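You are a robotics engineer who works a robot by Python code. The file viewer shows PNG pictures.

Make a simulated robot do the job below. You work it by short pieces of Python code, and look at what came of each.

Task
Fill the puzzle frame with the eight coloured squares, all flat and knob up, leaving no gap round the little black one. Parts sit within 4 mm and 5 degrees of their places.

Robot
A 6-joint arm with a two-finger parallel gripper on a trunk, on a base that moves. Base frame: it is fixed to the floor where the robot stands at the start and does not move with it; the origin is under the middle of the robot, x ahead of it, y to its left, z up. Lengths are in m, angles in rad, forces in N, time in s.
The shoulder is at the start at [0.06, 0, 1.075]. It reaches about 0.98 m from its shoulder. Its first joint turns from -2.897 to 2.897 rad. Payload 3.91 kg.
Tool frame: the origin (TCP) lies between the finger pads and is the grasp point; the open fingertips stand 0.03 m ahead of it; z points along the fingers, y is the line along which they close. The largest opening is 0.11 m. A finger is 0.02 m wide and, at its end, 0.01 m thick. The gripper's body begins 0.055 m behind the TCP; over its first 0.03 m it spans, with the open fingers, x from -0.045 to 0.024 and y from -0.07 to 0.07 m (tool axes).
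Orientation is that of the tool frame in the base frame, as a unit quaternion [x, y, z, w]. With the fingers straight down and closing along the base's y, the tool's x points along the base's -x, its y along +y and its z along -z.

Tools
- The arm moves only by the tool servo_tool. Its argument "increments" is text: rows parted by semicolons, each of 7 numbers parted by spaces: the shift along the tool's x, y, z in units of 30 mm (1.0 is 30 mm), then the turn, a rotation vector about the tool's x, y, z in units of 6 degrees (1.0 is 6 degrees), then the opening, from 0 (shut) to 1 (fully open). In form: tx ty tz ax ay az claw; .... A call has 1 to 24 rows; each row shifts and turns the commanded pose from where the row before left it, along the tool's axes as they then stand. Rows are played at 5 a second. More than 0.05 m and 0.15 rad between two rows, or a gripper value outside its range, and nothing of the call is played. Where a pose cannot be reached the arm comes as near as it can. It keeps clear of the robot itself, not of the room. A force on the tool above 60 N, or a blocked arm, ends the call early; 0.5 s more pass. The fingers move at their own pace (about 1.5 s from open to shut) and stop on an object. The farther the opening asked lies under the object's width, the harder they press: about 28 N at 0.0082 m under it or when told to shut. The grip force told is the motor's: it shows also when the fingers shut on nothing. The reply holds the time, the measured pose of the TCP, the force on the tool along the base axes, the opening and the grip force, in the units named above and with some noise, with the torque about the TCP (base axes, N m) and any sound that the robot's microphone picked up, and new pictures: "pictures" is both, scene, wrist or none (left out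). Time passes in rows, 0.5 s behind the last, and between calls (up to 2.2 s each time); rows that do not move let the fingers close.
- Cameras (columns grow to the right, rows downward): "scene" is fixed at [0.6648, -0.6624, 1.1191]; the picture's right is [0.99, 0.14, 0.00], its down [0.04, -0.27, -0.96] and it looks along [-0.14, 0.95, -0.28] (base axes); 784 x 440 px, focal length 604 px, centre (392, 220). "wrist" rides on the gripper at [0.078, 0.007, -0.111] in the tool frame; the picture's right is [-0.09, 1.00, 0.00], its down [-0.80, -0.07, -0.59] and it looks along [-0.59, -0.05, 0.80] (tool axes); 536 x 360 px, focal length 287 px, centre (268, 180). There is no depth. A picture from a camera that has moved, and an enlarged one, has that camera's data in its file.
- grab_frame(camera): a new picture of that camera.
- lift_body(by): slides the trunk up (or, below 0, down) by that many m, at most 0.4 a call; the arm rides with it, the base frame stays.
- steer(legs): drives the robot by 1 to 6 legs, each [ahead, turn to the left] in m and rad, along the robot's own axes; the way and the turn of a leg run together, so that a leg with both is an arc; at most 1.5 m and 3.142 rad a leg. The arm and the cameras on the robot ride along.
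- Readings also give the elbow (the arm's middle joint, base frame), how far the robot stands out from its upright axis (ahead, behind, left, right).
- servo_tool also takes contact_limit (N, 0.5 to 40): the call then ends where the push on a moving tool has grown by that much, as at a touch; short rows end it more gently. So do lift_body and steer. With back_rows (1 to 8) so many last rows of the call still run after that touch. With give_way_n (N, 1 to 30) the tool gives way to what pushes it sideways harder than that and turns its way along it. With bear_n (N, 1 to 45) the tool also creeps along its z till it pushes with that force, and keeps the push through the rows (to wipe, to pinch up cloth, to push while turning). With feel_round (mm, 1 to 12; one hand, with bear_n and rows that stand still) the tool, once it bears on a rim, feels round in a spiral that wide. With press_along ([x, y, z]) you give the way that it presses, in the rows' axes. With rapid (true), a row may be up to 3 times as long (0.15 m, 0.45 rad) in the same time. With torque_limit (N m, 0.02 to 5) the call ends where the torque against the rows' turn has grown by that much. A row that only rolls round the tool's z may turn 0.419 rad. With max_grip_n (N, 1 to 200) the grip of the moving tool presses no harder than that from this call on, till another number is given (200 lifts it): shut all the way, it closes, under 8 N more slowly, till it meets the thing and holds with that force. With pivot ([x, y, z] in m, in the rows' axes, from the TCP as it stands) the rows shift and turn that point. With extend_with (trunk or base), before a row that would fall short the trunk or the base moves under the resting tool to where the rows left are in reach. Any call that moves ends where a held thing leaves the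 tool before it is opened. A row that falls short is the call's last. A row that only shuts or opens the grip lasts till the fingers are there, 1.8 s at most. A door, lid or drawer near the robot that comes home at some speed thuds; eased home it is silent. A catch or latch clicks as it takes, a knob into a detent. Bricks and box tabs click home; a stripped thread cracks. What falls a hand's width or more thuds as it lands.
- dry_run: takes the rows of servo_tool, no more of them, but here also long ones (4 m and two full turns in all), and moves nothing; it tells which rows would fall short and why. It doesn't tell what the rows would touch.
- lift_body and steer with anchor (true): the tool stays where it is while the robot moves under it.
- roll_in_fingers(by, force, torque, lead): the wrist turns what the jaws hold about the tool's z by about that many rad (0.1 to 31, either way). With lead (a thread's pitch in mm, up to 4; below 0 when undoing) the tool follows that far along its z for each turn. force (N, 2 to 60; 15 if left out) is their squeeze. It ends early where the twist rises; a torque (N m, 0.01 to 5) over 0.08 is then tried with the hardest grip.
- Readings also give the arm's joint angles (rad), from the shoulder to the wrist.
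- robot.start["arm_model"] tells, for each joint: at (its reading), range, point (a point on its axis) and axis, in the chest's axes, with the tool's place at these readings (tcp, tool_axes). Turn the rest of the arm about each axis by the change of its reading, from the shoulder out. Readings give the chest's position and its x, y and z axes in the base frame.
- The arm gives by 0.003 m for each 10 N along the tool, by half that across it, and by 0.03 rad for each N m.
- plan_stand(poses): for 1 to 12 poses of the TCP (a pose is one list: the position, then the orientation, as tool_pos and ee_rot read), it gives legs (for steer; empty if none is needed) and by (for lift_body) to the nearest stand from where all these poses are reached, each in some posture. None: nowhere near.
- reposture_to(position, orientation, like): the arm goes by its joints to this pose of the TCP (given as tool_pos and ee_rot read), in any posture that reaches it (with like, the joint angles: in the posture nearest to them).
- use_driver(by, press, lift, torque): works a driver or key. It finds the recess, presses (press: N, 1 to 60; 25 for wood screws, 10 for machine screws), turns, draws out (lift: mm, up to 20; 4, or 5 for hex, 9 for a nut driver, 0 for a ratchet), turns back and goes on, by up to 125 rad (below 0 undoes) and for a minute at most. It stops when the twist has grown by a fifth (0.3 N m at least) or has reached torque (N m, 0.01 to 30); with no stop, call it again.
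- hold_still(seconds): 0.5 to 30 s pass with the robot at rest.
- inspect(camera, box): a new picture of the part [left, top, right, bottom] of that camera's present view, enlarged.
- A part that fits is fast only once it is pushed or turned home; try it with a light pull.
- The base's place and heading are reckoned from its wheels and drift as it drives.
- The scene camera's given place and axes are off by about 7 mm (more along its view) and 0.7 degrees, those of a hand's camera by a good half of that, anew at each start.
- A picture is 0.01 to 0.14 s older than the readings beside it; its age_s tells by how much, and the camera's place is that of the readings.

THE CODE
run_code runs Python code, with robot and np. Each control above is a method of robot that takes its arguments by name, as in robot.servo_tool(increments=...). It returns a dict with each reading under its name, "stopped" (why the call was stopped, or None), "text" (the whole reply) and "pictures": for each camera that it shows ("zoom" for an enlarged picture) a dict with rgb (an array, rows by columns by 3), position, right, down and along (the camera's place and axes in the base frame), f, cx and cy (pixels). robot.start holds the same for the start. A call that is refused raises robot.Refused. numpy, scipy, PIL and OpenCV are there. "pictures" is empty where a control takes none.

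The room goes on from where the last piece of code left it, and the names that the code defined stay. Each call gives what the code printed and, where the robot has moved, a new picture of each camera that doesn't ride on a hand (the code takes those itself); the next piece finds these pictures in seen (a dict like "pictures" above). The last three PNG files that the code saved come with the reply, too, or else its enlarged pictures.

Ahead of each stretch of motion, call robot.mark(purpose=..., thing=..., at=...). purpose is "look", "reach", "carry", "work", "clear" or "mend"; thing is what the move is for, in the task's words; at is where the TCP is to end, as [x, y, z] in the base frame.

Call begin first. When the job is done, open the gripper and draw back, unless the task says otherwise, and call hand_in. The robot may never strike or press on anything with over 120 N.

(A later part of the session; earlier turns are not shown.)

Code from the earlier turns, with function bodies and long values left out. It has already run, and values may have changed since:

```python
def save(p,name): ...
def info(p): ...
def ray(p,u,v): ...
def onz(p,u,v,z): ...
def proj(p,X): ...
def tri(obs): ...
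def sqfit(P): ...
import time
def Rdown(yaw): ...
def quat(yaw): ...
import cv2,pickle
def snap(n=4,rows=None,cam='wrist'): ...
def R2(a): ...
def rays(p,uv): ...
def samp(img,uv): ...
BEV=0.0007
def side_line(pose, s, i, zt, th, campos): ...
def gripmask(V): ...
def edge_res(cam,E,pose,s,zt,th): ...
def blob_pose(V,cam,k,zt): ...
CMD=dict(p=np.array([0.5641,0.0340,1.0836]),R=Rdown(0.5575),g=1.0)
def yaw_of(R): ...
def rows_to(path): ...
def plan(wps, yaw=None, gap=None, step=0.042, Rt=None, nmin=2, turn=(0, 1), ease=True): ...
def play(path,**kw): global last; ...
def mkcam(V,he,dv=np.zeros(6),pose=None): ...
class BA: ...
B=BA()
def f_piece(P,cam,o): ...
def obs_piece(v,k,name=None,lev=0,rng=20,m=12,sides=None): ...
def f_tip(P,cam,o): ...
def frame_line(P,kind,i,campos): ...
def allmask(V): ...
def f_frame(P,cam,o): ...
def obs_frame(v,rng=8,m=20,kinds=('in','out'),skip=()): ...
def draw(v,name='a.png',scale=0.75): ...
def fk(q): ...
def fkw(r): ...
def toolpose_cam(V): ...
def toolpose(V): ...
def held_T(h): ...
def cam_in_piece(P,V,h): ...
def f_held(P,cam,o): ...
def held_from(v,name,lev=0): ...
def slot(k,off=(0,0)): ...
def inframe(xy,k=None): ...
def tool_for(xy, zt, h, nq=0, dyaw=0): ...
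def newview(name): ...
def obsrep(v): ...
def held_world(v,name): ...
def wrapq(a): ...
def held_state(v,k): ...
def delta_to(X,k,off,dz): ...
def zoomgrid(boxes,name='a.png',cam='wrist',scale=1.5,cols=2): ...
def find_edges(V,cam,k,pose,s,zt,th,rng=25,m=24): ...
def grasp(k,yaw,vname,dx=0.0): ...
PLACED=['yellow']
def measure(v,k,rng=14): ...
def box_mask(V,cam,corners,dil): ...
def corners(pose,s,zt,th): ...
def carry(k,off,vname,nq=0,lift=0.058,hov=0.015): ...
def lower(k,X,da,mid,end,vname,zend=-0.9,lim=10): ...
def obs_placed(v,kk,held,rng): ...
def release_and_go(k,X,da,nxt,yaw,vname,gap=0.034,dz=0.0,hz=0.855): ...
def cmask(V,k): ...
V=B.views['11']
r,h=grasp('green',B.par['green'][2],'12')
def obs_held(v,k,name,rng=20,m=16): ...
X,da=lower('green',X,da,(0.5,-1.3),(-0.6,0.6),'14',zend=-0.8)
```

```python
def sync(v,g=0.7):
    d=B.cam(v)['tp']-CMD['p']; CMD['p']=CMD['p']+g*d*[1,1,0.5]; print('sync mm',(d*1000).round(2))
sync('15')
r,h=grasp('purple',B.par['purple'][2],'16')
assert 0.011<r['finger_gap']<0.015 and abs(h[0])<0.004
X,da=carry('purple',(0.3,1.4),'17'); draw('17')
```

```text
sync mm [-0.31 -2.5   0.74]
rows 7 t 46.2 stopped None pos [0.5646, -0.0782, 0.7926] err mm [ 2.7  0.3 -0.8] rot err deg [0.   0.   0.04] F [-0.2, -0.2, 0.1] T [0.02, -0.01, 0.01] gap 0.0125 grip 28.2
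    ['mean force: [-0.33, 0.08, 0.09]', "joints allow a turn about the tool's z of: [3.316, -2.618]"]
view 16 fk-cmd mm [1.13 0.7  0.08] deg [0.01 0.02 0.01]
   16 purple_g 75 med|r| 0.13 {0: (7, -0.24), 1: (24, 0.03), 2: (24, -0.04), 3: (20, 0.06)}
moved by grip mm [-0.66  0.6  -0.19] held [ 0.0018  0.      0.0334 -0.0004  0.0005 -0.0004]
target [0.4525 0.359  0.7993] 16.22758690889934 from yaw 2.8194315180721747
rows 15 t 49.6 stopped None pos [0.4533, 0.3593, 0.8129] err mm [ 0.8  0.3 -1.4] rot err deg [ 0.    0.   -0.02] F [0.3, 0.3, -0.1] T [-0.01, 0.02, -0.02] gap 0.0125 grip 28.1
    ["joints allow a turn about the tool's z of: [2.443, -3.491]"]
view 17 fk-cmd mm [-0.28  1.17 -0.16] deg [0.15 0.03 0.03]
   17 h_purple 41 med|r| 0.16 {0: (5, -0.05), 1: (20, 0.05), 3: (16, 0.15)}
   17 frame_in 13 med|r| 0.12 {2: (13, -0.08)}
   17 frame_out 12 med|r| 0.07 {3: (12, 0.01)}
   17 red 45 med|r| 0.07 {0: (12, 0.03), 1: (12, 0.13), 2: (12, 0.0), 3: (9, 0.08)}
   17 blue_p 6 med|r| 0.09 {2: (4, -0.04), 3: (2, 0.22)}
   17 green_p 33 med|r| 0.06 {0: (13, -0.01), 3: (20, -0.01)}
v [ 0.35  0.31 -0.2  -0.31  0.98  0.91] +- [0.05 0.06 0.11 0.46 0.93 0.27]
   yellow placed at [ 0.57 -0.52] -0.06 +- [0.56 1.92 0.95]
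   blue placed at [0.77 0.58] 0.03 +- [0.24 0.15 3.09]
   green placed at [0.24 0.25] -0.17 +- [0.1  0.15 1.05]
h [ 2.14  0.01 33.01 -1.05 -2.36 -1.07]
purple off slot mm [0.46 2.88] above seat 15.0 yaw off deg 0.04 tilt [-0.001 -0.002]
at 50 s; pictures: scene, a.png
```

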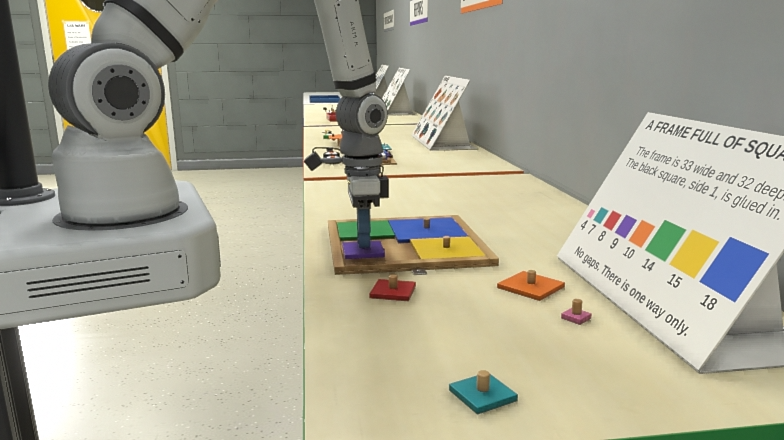

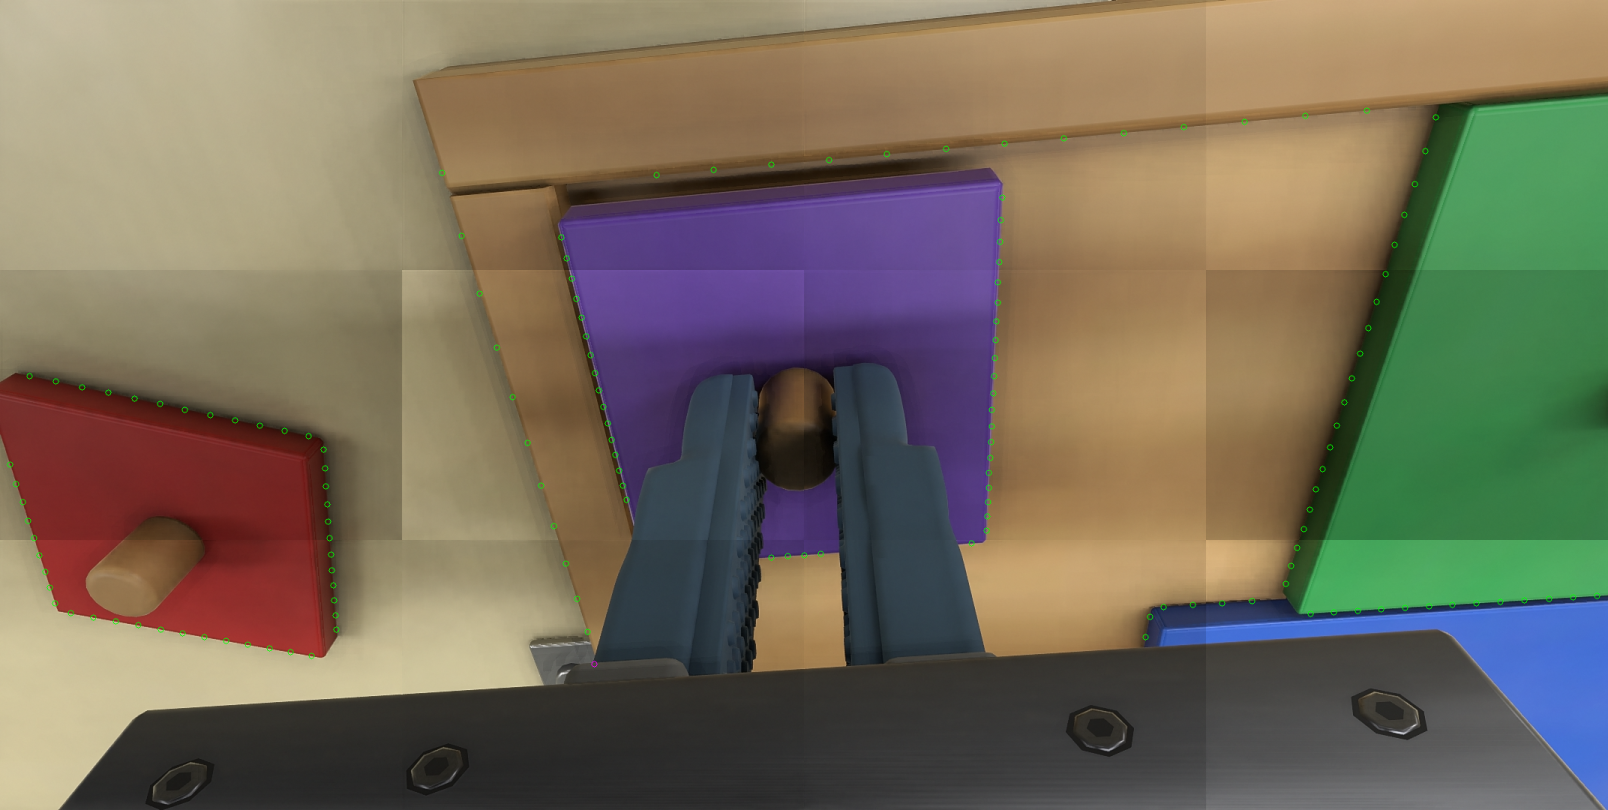

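```python
X,da=lower('purple',X,da,(0.0,1.3),(-0.7,-0.6),'18',zend=-0.7); draw('18')
```

```text
rows 6 t 51.1 stopped None pos [0.4527, 0.3554, 0.7999] err mm [0.3 0.1 1.3] rot err deg [0.23 0.03 0.14] F [-1.7, 3.7, 1.5] T [0.08, 0.03, -0.01] gap 0.0125 grip 28.0
    ["joints allow a turn about the tool's z of: [2.443, -3.491]"]
view 18 fk-cmd mm [0.17 1.37 1.34] deg [0.25 0.05 0.13]
   18 h_purple 41 med|r| 0.20 {0: (5, 0.03), 1: (20, -0.0), 3: (16, -0.46)}
   18 frame_in 7 med|r| 0.03 {2: (7, -0.02)}
   18 frame_out 7 med|r| 0.03 {3: (7, 0.01)}
   18 red 36 med|r| 0.05 {0: (8, 0.03), 1: (12, 0.04), 2: (11, 0.02), 3: (5, 0.04)}
   18 green_p 20 med|r| 0.12 {3: (20, 0.03)}
v [ 0.04  0.01  0.13  0.4   0.8  -1.73] +- [0.04 0.06 0.04 0.57 0.86 0.29]
   yellow placed at [ 0.57 -0.52] -0.06 +- [0.56 1.92 0.95]
   blue placed at [0.77 0.58] 0.03 +- [0.23 0.15 3.08]
   green placed at [0.24 0.25] -0.16 +- [0.05 0.03 0.73]
h [ 2.05  0.03 33.13 -0.58 -2.88 -0.91]
purple off slot mm [-0.49 -0.63] above seat 1.01 yaw off deg -0.04 tilt [-0.0013 -0.005 ]
at 51 s; pictures: scene, a.png
```

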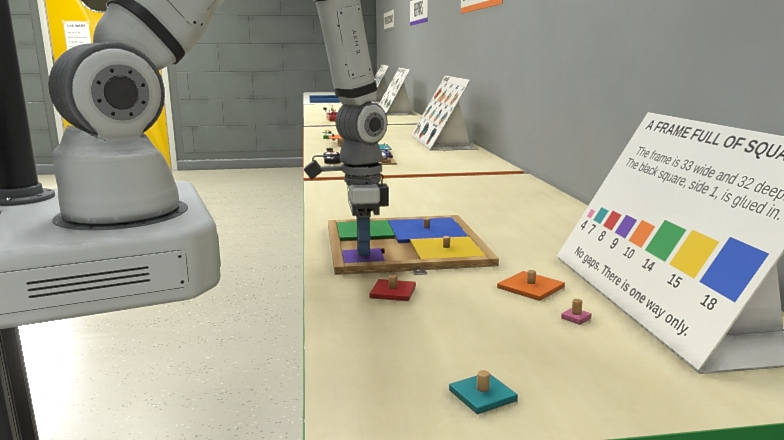

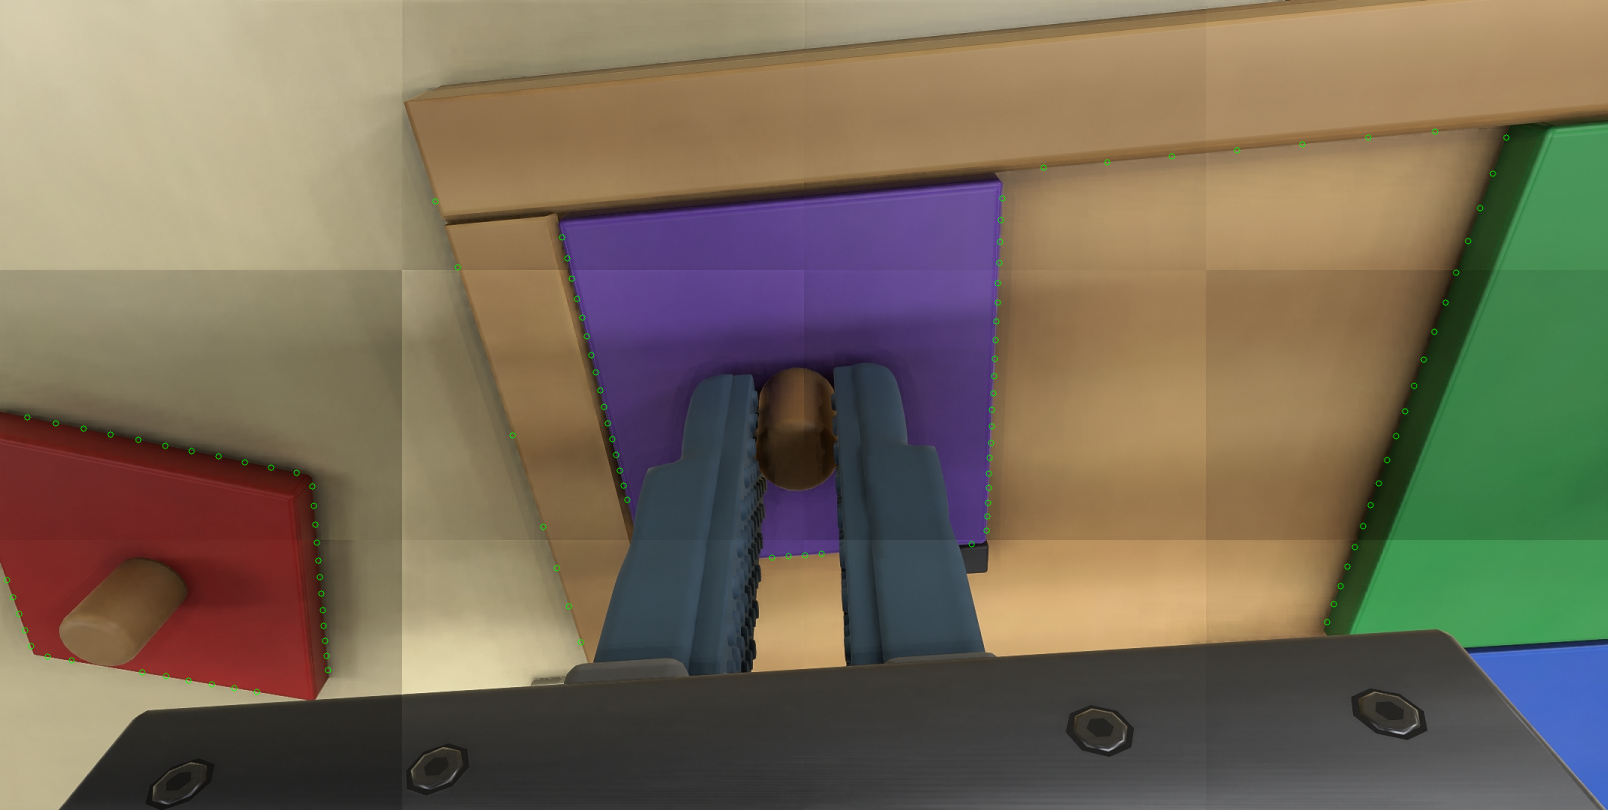

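```python
CMD['p']=CMD['p']+[0.0002,0.0009,0]
release_and_go('purple',X,da,'red',B.par['red'][2],'19',hz=0.85)
for rg in (10,7):
    for kk in PLACED: obs_placed('19',kk,None,rg)
    B.solve(free=['v_19']+[kk+'_p' for kk in PLACED])
obsrep('19')
for kk in PLACED: print(kk,inframe(B.par[kk+'_p'],kk).round(2))
draw('19')
```

```text
rows 1 t 51.8 stopped None pos [0.4529, 0.3553, 0.7972] err mm [ 0.3 -0.9 -1.4] rot err deg [0.23 0.03 0.14] F [0.5, -0.6, -0.7] T [0.02, 0.03, -0.06] gap 0.0336 grip 0.1
    ['mean force: [-0.22, 0.92, 0.71]', "joints allow a turn about the tool's z of: [2.443, -3.491]"]
rows 7 t 53.7 stopped None pos [0.5132, 0.2265, 0.849] err mm [ 0.6 -0.8 -1. ] rot err deg [ 0.11 -0.12  0.39] F [0.2, 0.1, 0.1] T [0.03, 0.01, 0.02] gap 0.0336 grip 0.1
    ["joints allow a turn about the tool's z of: [2.443, -3.491]"]
view 19 fk-cmd mm [-0.79 -0.18  0.22] deg [-0.06  0.18  0.18]
   19 red 48 med|r| 0.11 {0: (13, 0.05), 1: (9, 0.16), 2: (16, 0.1), 3: (10, 0.11)}
   19 frame_in 4 med|r| 1.99 {3: (4, -1.99)}
red [ 0.5245  0.2265 -0.0648] v [ 0.81  0.44  0.18  1.55 -0.7   1.62]
   19 red 48 med|r| 0.16 {0: (13, 0.12), 1: (9, 0.19), 2: (16, 0.08), 3: (10, 0.12)}
   19 frame_in 4 med|r| 1.63 {3: (4, -1.63)}
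   19 yellow_p 12 med|r| 0.11 {2: (12, 0.11)}
   19 purple_p 17 med|r| 0.05 {0: (17, 0.03)}
yellow [ 0.56 -0.52]
blue [0.77 0.58]
green [0.24 0.25]
purple [ 0.36 -0.63]
at 54 s; pictures: scene, a.png
```

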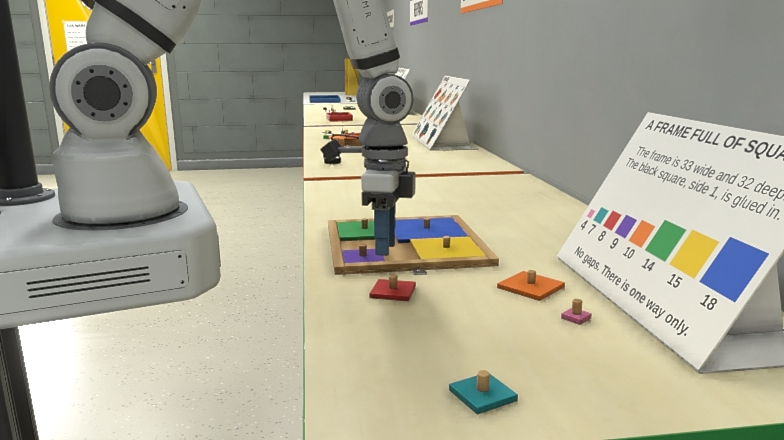

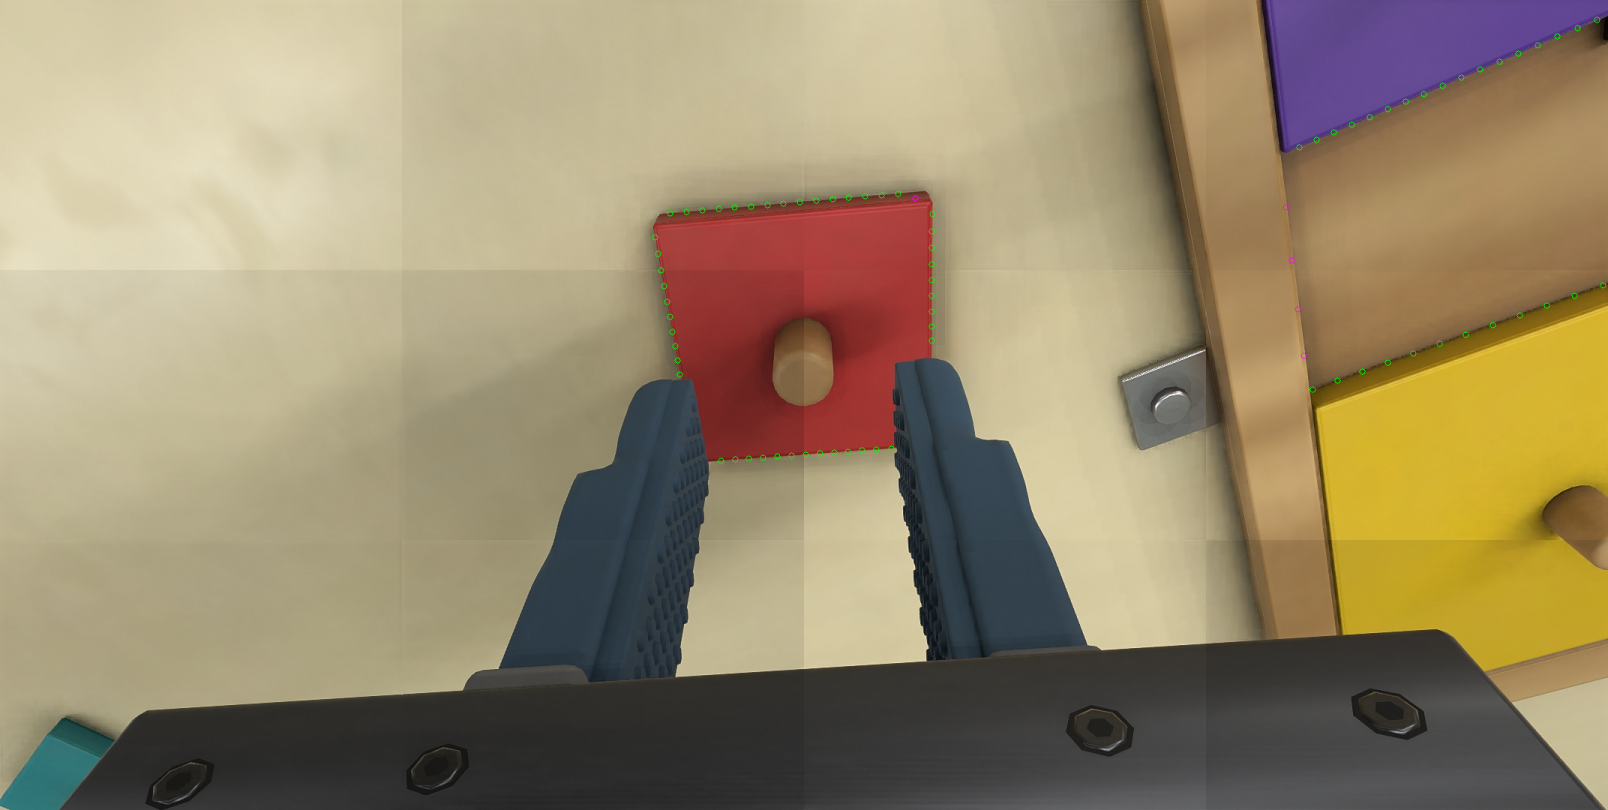

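```python
B.add('bev',0.0007,0.0005)
def deps(o):
    if o['name']=='tips': return ['he','padoff','tipz']
    if 'deps' in o: return o['deps']
    if o['fn'] is f_frame: return ['he','v_'+o['v'],'frame','fin','rimw','rimh','ztab','floor']
    if o['fn'] is f_held: return ['he',o['name'],'th','unit','gap','bev']
    return ['he','v_'+o['v'],o['name'],'ztab','th','unit','gap','floor','bev']
def fast_solve(free=None,iters=8):
    global BEV
    names=[n for n in B.par if free is None or n in free]; idx={};i=0
    for n in names: idx[n]=np.arange(i,i+len(B.par[n])); i+=len(B.par[n])
    nx=i; sig=np.concatenate([B.prior[n][1] for n in names]); mu=np.concatenate([B.prior[n][0] for n in names])
    def ev(o,P,cam):
        global BEV
        BEV=P['bev'][0]; return o['fn'](P,cam,o)/o.get('sig',0.6)
    for it in range(iters):
        P=B.par; x=np.concatenate([P[n] for n in names]); Hh=np.eye(nx); g=(x-mu)/sig; cache={}
        def cam(v,n=None,j=None,Q=None):
            if v is None: return None
            key=(v,n,j) if n in('he','v_'+v) else (v,)
            if key not in cache: cache[key]=B.cam(v,Q if len(key)>1 else P)
            return cache[key]
        for o in B.obs:
            d=[n for n in deps(o) if n in idx]
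            if not d: continue
            r=ev(o,P,cam(o.get('v'))); cols=[];J=[]
            for n in d:
                for j in range(len(P[n])):
                    Q=dict(P); Q[n]=P[n].copy(); Q[n][j]+=1e-6
                    J.append((ev(o,Q,cam(o.get('v'),n,j,Q))-r)/1e-6*B.prior[n][1][j]); cols.append(idx[n][j])
            J=np.array(J).T; w=1/(1+r*r/2)
            Hh[np.ix_(cols,cols)]+=J.T@(J*w[:,None]); g[cols]+=J.T@(w*r)
        dx=-np.linalg.solve(Hh,g); x=x+dx*sig
        for n in names: B.par[n]=x[idx[n]].copy()
        if np.abs(dx).max()<0.003: break
    sd=np.sqrt(np.diag(np.linalg.inv(Hh)))*sig
    for n in names: B.sd[n]=sd[idx[n]]
    BEV=B.par['bev'][0]
B.solve=fast_solve
def f_seat(P,cam,o):
    t,R=held_T(P[o['h']]); return np.array([((cam['tp']+cam['tR']@t)[2]-B.ztop(1,P))*1000])
B.obs=[o for o in B.obs if not(o.get('v')=='19' and o['name']=='frame_in') and not(o.get('v')=='14' and o['name']=='h_green')]
for v,k in (('10','blue'),('14','green')):
    B.obs.append(dict(v=v,name='seat',h='h_'+k,fn=f_seat,sig=0.2,deps=['he','v_'+v,'h_'+k,'ztab','th','floor']))
for v,k in (('4','yellow'),('8','blue'),('12','green'),('16','purple')):
    B.obs.append(dict(v=v,name='link',k=k,fn=lambda P,cam,o:(cam['tp']+cam['tR']@P['h_'+o['k']][:3]-np.array([*P[o['k']+'_g'][:2],B.ztop(0,P)]))*1000,sig=0.15,deps=['he','v_'+v,'h_'+k,k+'_g','ztab','th']))
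    B.prior['h_'+k]=(B.prior['h_'+k][0],np.array([0.002,0.002,0.002,0.004,0.004,0.02]))
t=time.time(); fast_solve(iters=10); print(time.time()-t)
B.report(['he','ztab','th','unit','gap','bev','floor','rimh','rimw','frame','fin','h_blue','h_green','h_purple'],obs=False)
for kk in PLACED: print(kk,inframe(B.par[kk+'_p'],kk).round(2),np.degrees(wrapq(B.par[kk+'_p'][2]-B.par['frame'][2])).round(2))
for v,k in (('10','blue'),('14','green'),('18','purple')): held_state(v,k)
```

```text
7.811644077301025
he [-3.47  0.79  3.27  0.53 -0.46  1.52] +- [0.24 0.17 0.61 0.48 0.49 0.64]
ztab [752.14] +- [0.64]
th [7.71] +- [0.22]
unit [8.] +- [0.01]
gap [1.29] +- [0.07]
bev [-0.07] +- [0.2]
floor [6.06] +- [0.16]
rimh [8.33] +- [0.22]
rimw [18.31] +- [0.14]
frame [511.86 474.66 282.34] +- [0.22 0.19 0.57]
fin [127.9  131.77] +- [0.09 0.11]
h_blue [   0.4     0.06   33.58    0.98    1.26 -381.5 ] +- [0.23 0.14 0.59 1.06 1.05 0.73]
h_green [ 0.71  0.11 34.08  1.93 -0.84 -0.67] +- [0.24 0.14 0.6  1.47 1.17 0.79]
h_purple [ 2.07  0.1  33.39 -0.88 -2.84 -1.48] +- [0.24 0.14 0.6  2.56 2.1  0.87]
yellow [ 0.54 -0.37] -0.07
blue [0.85 0.48] -0.02
green [0.38 0.22] -0.15
purple [ 0.52 -0.57] -0.01
blue off slot mm [1.02 0.74] above seat 0.09 yaw off deg -0.0 tilt [0.0034 0.001 ]
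green off slot mm [0.07 0.59] above seat 0.47 yaw off deg -0.24 tilt [-0.0001 -0.001 ]
purple off slot mm [-0.09 -0.5 ] above seat 0.73 yaw off deg -0.02 tilt [-0.0013 -0.0045]
at 54 s; pictures: none, as the robot has not moved
```

```python
sync('19')
r,h=grasp('red',B.par['red'][2],'20')
assert 0.011<r['finger_gap']<0.015 and abs(h[0])<0.004
X,da=carry('red',(0.5,0.35),'21',lift=0.05); draw('21')
```

```text
sync mm [-0.34  0.14  0.56]
rows 7 t 55.8 stopped None pos [0.5259, 0.2255, 0.7925] err mm [ 1.8 -1.  -0.9] rot err deg [-0.   -0.11  0.4 ] F [0.0, 0.5, -0.5] T [0.02, 0.02, 0.05] gap 0.0125 grip 28.2
    ['mean force: [0.18, -0.06, -0.22]', "joints allow a turn about the tool's z of: [2.443, -3.491]"]
view 20 fk-cmd mm [ 0.32 -0.74  0.19] deg [-0.06  0.06  0.25]
   20 red_g 68 med|r| 0.07 {0: (6, -0.13), 1: (24, 0.05), 2: (21, -0.03), 3: (17, 0.04)}
moved by grip mm [-0.03 -0.64 -0.41] held [ 0.0003  0.0001  0.0337  0.0012 -0.0002 -0.0048]
target [0.5174 0.3724 0.7996] 16.45410755346749 from yaw -3.7272112022065884
rows 7 t 57.8 stopped None pos [0.5176, 0.3714, 0.8132] err mm [ 0.2 -1.  -1.4] rot err deg [0.  0.  0.1] F [-0.7, -0.2, -0.7] T [0.0, 0.0, 0.02] gap 0.0125 grip 28.0
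    ["joints allow a turn about the tool's z of: [2.443, -3.491]"]
view 21 fk-cmd mm [-1.58 -0.72 -1.08] deg [-0.05  0.14  0.2 ]
   21 h_red 39 med|r| 0.15 {0: (5, -0.05), 1: (20, -0.01), 3: (14, 0.04)}
   21 frame_out 11 med|r| 0.56 {3: (11, -0.56)}
   21 yellow_p 15 med|r| 0.12 {1: (7, -0.05), 2: (8, -0.04)}
   21 blue_p 5 med|r| 0.07 {2: (4, -0.08), 3: (1, 0.07)}
   21 green_p 17 med|r| 0.12 {0: (6, 0.01), 3: (11, 0.23)}
   21 purple_p 37 med|r| 0.22 {0: (20, -0.02), 1: (8, 0.39), 3: (9, 0.31)}
v [ 0.94  0.33  0.45  2.94 -0.15 -1.15] +- [0.07 0.09 0.08 0.97 0.99 0.55]
   yellow placed at [ 0.54 -0.36] -0.08 +- [0.03 0.09 0.71]
   blue placed at [0.89 0.45] -0.04 +- [0.22 0.14 2.87]
   green placed at [0.38 0.21] -0.16 +- [0.05 0.02 0.6 ]
   purple placed at [ 0.5  -0.48] 0.07 +- [0.03 0.06 0.9 ]
h [ 0.23  0.16 33.85  1.26  0.96 -3.26]
red off slot mm [-0.16  0.32] above seat 14.2 yaw off deg 0.22 tilt [ 0.0036 -0.003 ]
at 58 s; pictures: scene, a.png
```

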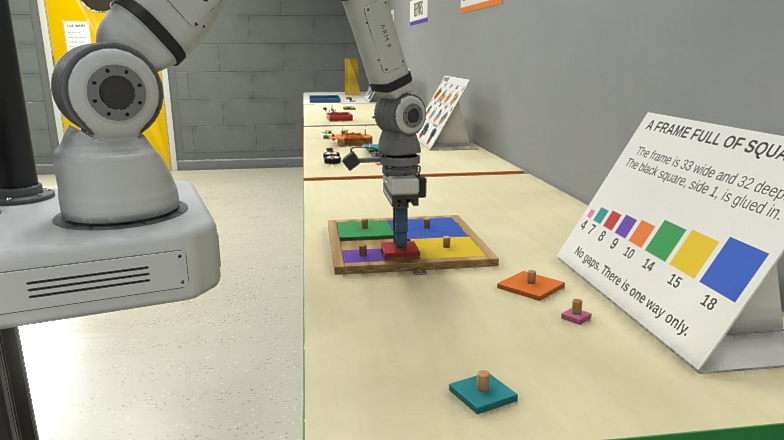

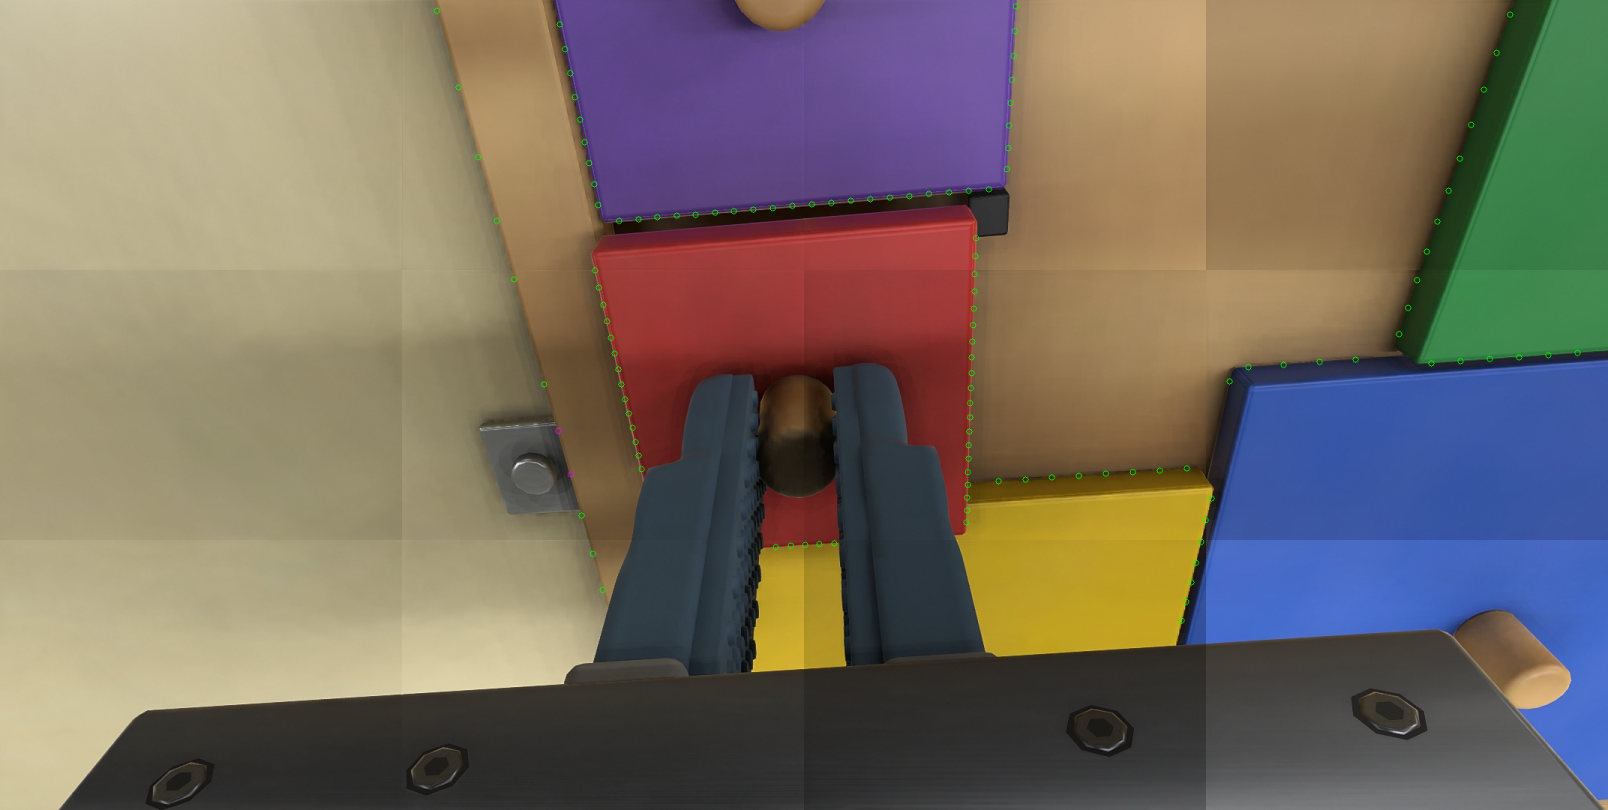

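```python
c=B.cam('21')
for uv in [(1008/0.75,189/0.75),(1007/0.75,233/0.75),(970/0.75,193/0.75)]: print(inframe(onz(c,*uv,B.ztop(1)))+[128,132])
X,da=lower('red',X,da,(0.45,0.25),(0.3,-0.3),'22',zend=-0.6,lim=8); draw('22')
```

```text
[72.0634 71.271 ]
[79.5949 71.5355]
[72.1952 64.7436]
rows 6 t 59.3 stopped None pos [0.5188, 0.3705, 0.799] err mm [ 0.8 -1.5 -0.8] rot err deg [0.11 0.02 0.2 ] F [-0.5, -0.5, -0.1] T [-0.03, 0.01, 0.03] gap 0.0125 grip 28.0
    ["joints allow a turn about the tool's z of: [2.443, -3.491]"]
view 22 fk-cmd mm [ 0.17 -0.55 -0.02] deg [0.07 0.01 0.24]
   22 h_red 39 med|r| 0.23 {0: (5, 0.21), 1: (20, -0.04), 3: (14, 0.32)}
   22 frame_out 10 med|r| 0.55 {3: (10, -0.49)}
   22 yellow_p 14 med|r| 0.12 {1: (5, 0.08), 2: (9, -0.02)}
   22 blue_p 5 med|r| 0.11 {2: (4, -0.11), 3: (1, 0.09)}
   22 green_p 15 med|r| 0.23 {0: (4, -0.03), 3: (11, 0.25)}
   22 purple_p 20 med|r| 0.16 {0: (2, -0.08), 1: (8, 0.21), 3: (10, 0.14)}
v [-0.75  0.05  0.15  1.97  1.09  0.28] +- [0.07 0.05 0.06 0.67 0.82 0.48]
   yellow placed at [ 0.54 -0.36] -0.09 +- [0.02 0.05 0.64]
   blue placed at [0.91 0.44] -0.05 +- [0.2  0.13 2.7 ]
   green placed at [0.38 0.2 ] -0.16 +- [0.04 0.02 0.55]
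   purple placed at [ 0.5  -0.49] 0.08 +- [0.02 0.03 0.74]
h [ 0.34  0.12 33.69  1.14  0.4  -4.25]
red off slot mm [ 0.26 -0.44] above seat 0.32 yaw off deg 0.07 tilt [ 0.002  -0.0041]
at 59 s; pictures: scene, a.png
```

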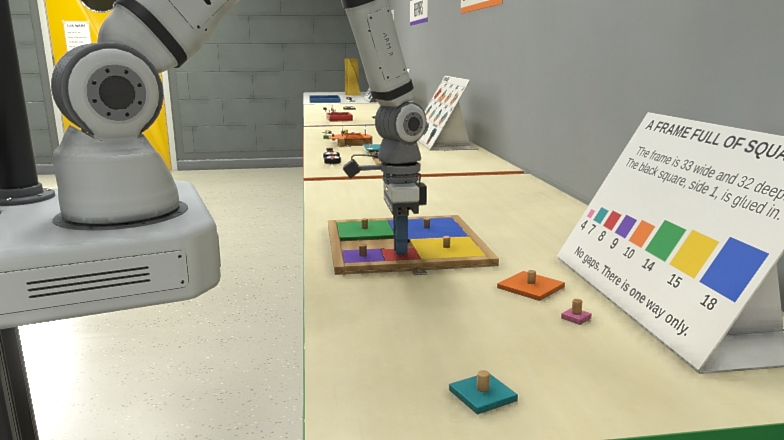

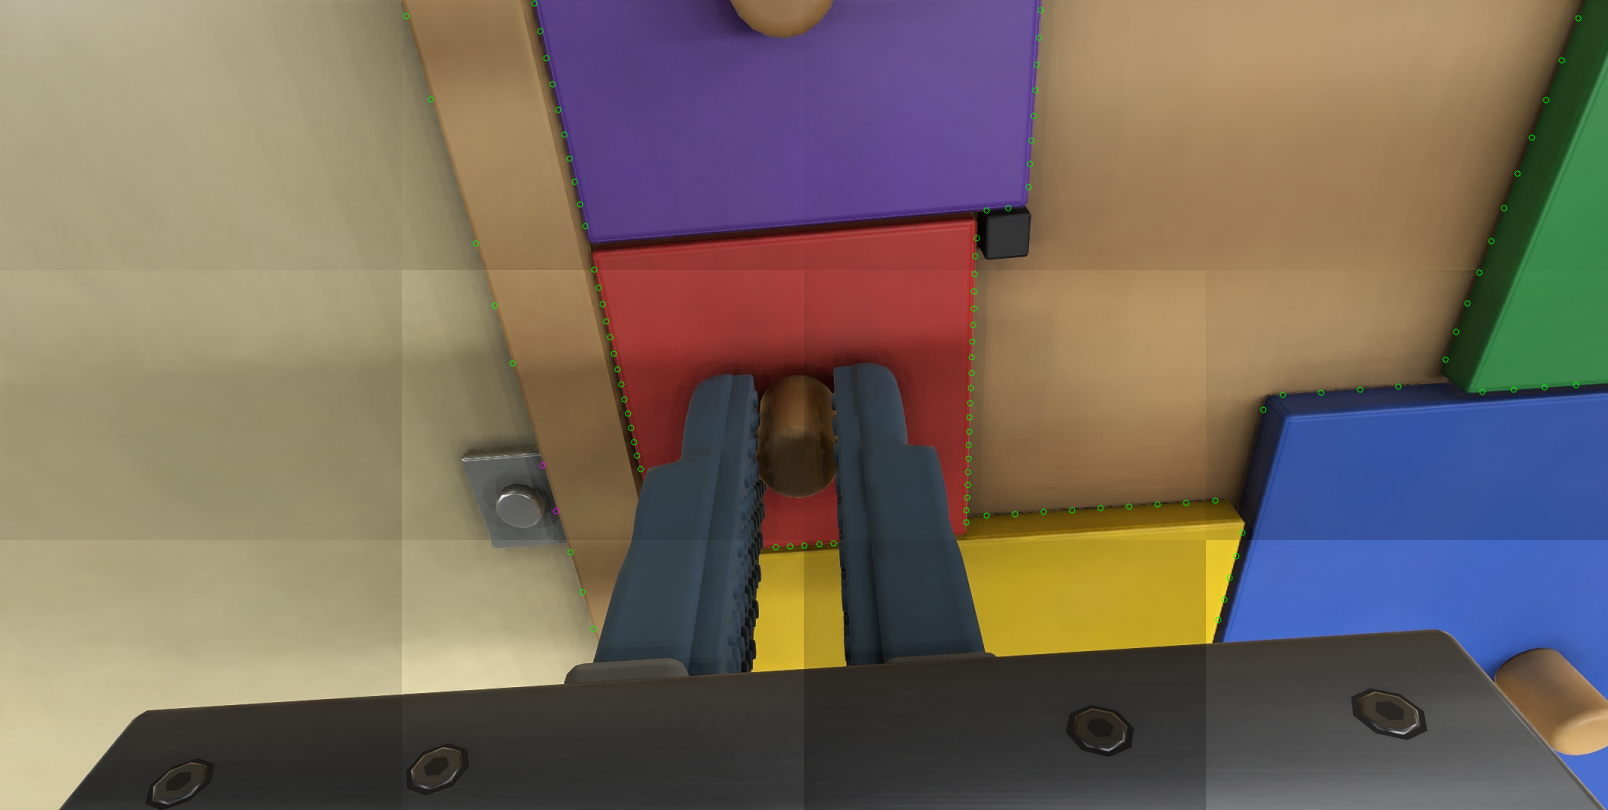

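```python
B.par['orange'][2]+=np.pi/2; B.prior['orange'][0][2]+=np.pi/2
for o in B.obs:
    if o['name']=='orange': o['E'][:,0]=(o['E'][:,0]-1)%4
release_and_go('red',X,da,'orange',B.par['orange'][2],'23',hz=0.85); draw('23')
```

```text
rows 1 t 60.0 stopped None pos [0.5189, 0.3706, 0.7987] err mm [ 0.9 -1.4 -1.1] rot err deg [0.11 0.02 0.2 ] F [0.6, -0.3, -0.7] T [0.02, 0.01, 0.0] gap 0.0336 grip 0.0
    ['mean force: [0.08, -0.17, -0.11]', "joints allow a turn about the tool's z of: [2.443, -3.491]"]
rows 9 t 62.2 stopped None pos [0.7377, 0.2644, 0.849] err mm [ 1.2 -1.6 -1. ] rot err deg [-0.05  0.1   0.14] F [0.5, 0.2, 0.6] T [0.0, -0.02, -0.01] gap 0.0336 grip 0.1
    ["joints allow a turn about the tool's z of: [3.491, -2.269]"]
view 23 fk-cmd mm [ 0.31 -0.76  0.31] deg [-0.13  0.03  0.07]
   23 orange 46 med|r| 0.25 {0: (10, 0.13), 1: (11, -0.01), 2: (16, 0.3), 3: (9, 0.35)}
   23 pink 55 med|r| 0.43 {0: (7, 0.28), 1: (16, 0.87), 2: (16, 0.43), 3: (16, 0.31)}
   23 frame_out 5 med|r| 2.06 {0: (5, 2.06)}
orange [0.7434 0.2756 0.9532] v [ 0.08  0.27 -0.39 -1.36 -0.    0.57]
at 62 s; pictures: scene, a.png
```

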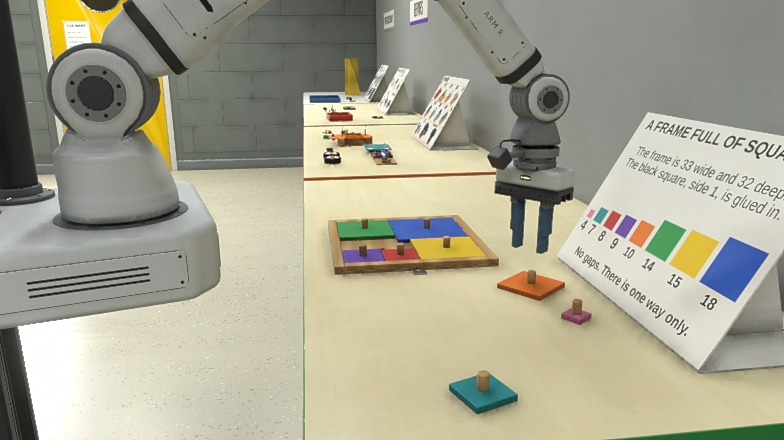

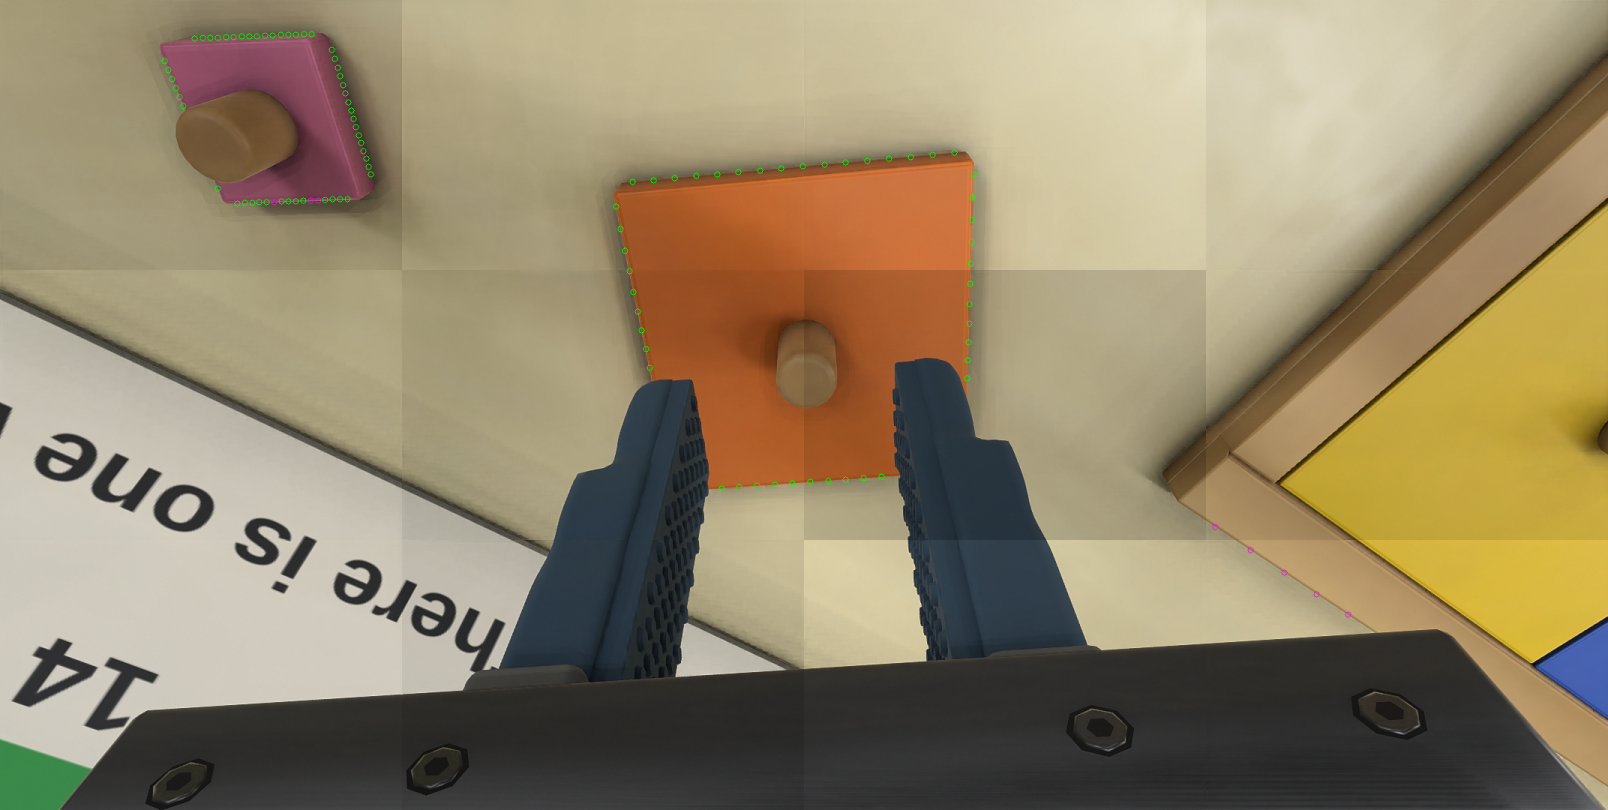

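```python
sync('23')
r,h=grasp('orange',B.par['orange'][2],'24')
assert 0.011<r['finger_gap']<0.015 and abs(h[0])<0.004
X,da=carry('orange',(1.6,0.1),'25'); draw('25')
```

```text
sync mm [ 0.39 -0.49 -0.08]
rows 7 t 64.2 stopped None pos [0.7437, 0.2759, 0.7918] err mm [ 0.3  0.3 -1.6] rot err deg [-0.15  0.05  0.16] F [-0.2, 0.1, 0.2] T [0.01, 0.01, 0.02] gap 0.0126 grip 28.1
    ['mean force: [0.21, 0.01, -0.37]', "joints allow a turn about the tool's z of: [3.491, -2.443]"]
view 24 fk-cmd mm [ 0.48  0.98 -0.05] deg [-0.14 -0.1   0.01]
   24 pink 23 med|r| 0.10 {1: (12, 0.02), 2: (11, -0.01)}
   24 orange_g 73 med|r| 0.18 {0: (7, 0.38), 1: (24, -0.03), 2: (20, 0.07), 3: (22, -0.15)}
moved by grip mm [-0.48  0.17 -0.68] held [ 0.0013  0.0001  0.0328  0.0033 -0.0022 -0.0009]
target [0.4357 0.4317 0.7987] 16.228835323289026 from yaw 54.61199707117349
rows 13 t 67.2 stopped None pos [0.4346, 0.4306, 0.8113] err mm [-1.1 -1.1 -2.4] rot err deg [-0.26  0.19  0.45] F [0.1, -0.2, 0.2] T [0.01, -0.01, 0.04] gap 0.0126 grip 28.2
    ["joints allow a turn about the tool's z of: [2.269, -3.665]"]
view 25 fk-cmd mm [-0.82  0.16 -1.  ] deg [-0.16  0.11  0.35]
   25 h_orange 44 med|r| 0.11 {0: (6, 0.03), 1: (20, 0.04), 3: (18, 0.05)}
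   25 frame_in 8 med|r| 0.62 {2: (8, -0.62)}
   25 frame_out 15 med|r| 0.53 {1: (3, -0.48), 3: (12, -0.57)}
   25 blue_p 1 med|r| 0.15 {1: (1, 0.15)}
   25 green_p 35 med|r| 0.10 {0: (20, 0.07), 1: (13, -0.07), 3: (2, -9.92)}
   25 purple_p 39 med|r| 0.08 {0: (19, 0.17), 3: (20, 0.08)}
   25 red_p 16 med|r| 0.05 {1: (1, -8.1), 3: (15, -0.04)}
v [-0.53 -0.25  0.25 -0.67  1.79 -0.6 ] +- [0.07 0.13 0.05 0.79 0.8  0.62]
   yellow placed at [ 0.54 -0.36] -0.09 +- [0.02 0.05 0.62]
   blue placed at [0.91 0.44] -0.05 +- [0.2  0.13 2.69]
   green placed at [0.4 0.2] -0.18 +- [0.03 0.02 0.49]
   purple placed at [ 0.5  -0.49] 0.07 +- [0.02 0.02 0.62]
   red placed at [ 0.26 -0.42] 0.1 +- [0.48 0.15 2.72]
h [ 1.43  0.12 32.49  2.64 -1.56 -0.87]
orange off slot mm [0.06 0.3 ] above seat 14.55 yaw off deg 0.32 tilt [0.0029 0.0005]
at 67 s; pictures: scene, a.png
```

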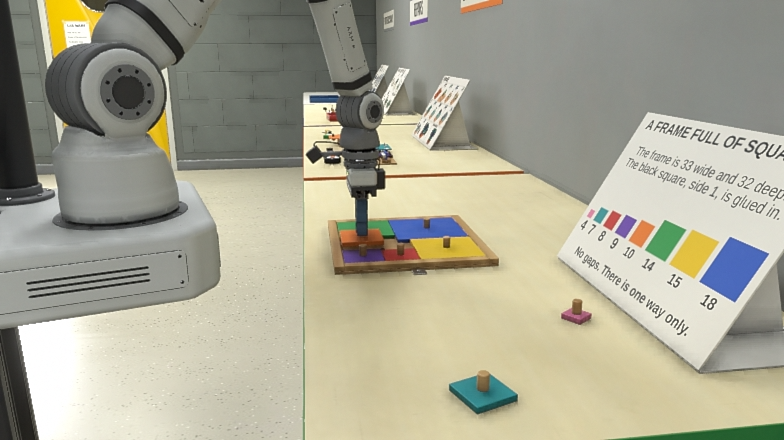

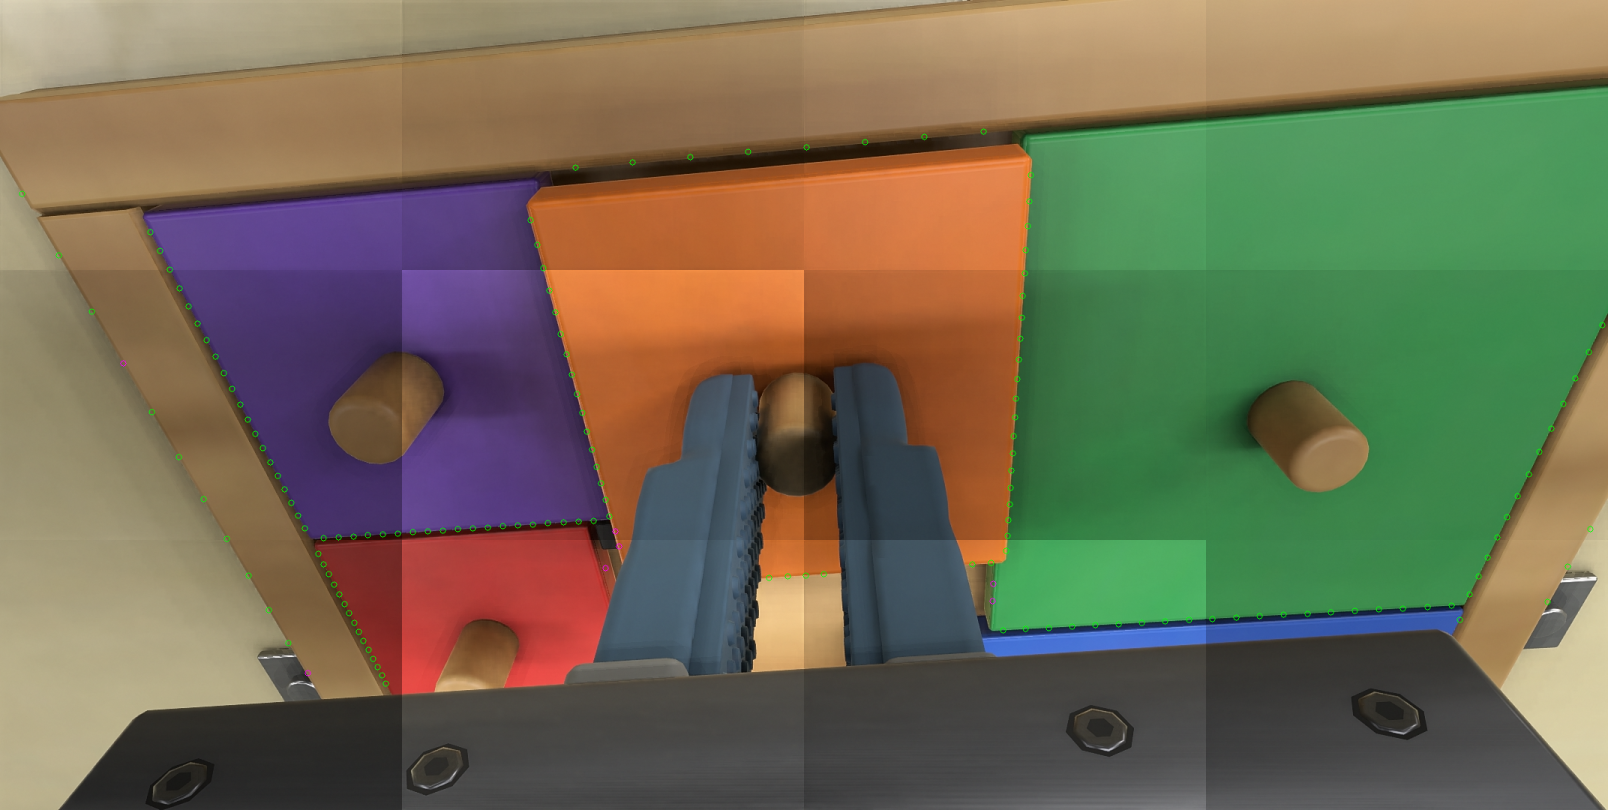

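```python
X,da=lower('orange',X,da,(0.9,0.15),(-0.3,0.15),'26',zend=-0.6,lim=8); draw('26')
```

```text
rows 6 t 68.8 stopped None pos [0.4374, 0.4314, 0.798] err mm [ 2.  -0.1 -0.6] rot err deg [-0.13  0.1   0.08] F [0.2, -0.4, 0.4] T [0.05, 0.0, -0.02] gap 0.0126 grip 27.5
    ["joints allow a turn about the tool's z of: [2.269, -3.665]"]
view 26 fk-cmd mm [-0.32 -0.68 -0.1 ] deg [-0.14  0.14  0.05]
   26 h_orange 44 med|r| 0.14 {0: (6, 0.0), 1: (20, -0.12), 3: (18, -0.39)}
   26 frame_out 9 med|r| 0.34 {3: (9, -0.34)}
   26 green_p 7 med|r| 0.05 {1: (7, 0.01)}
   26 purple_p 40 med|r| 0.12 {0: (20, 0.03), 3: (20, 0.1)}
   26 red_p 11 med|r| 0.03 {1: (1, 0.01), 3: (10, 0.03)}
v [-0.49  0.32  0.41 -1.28  0.24  1.63] +- [0.12 0.13 0.06 0.9  1.01 0.89]
   yellow placed at [ 0.54 -0.36] -0.09 +- [0.02 0.05 0.62]
   blue placed at [0.91 0.44] -0.05 +- [0.2  0.13 2.69]
   green placed at [0.4 0.2] -0.18 +- [0.03 0.02 0.45]
   purple placed at [ 0.51 -0.49] 0.06 +- [0.01 0.02 0.54]
   red placed at [ 0.26 -0.43] 0.11 +- [0.48 0.15 2.35]
h [ 1.19  0.13 32.65  2.78  1.77 -0.31]
orange off slot mm [ 0.4  -0.26] above seat 0.3 yaw off deg -0.15 tilt [0.0051 0.0015]
at 69 s; pictures: scene, a.png
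```

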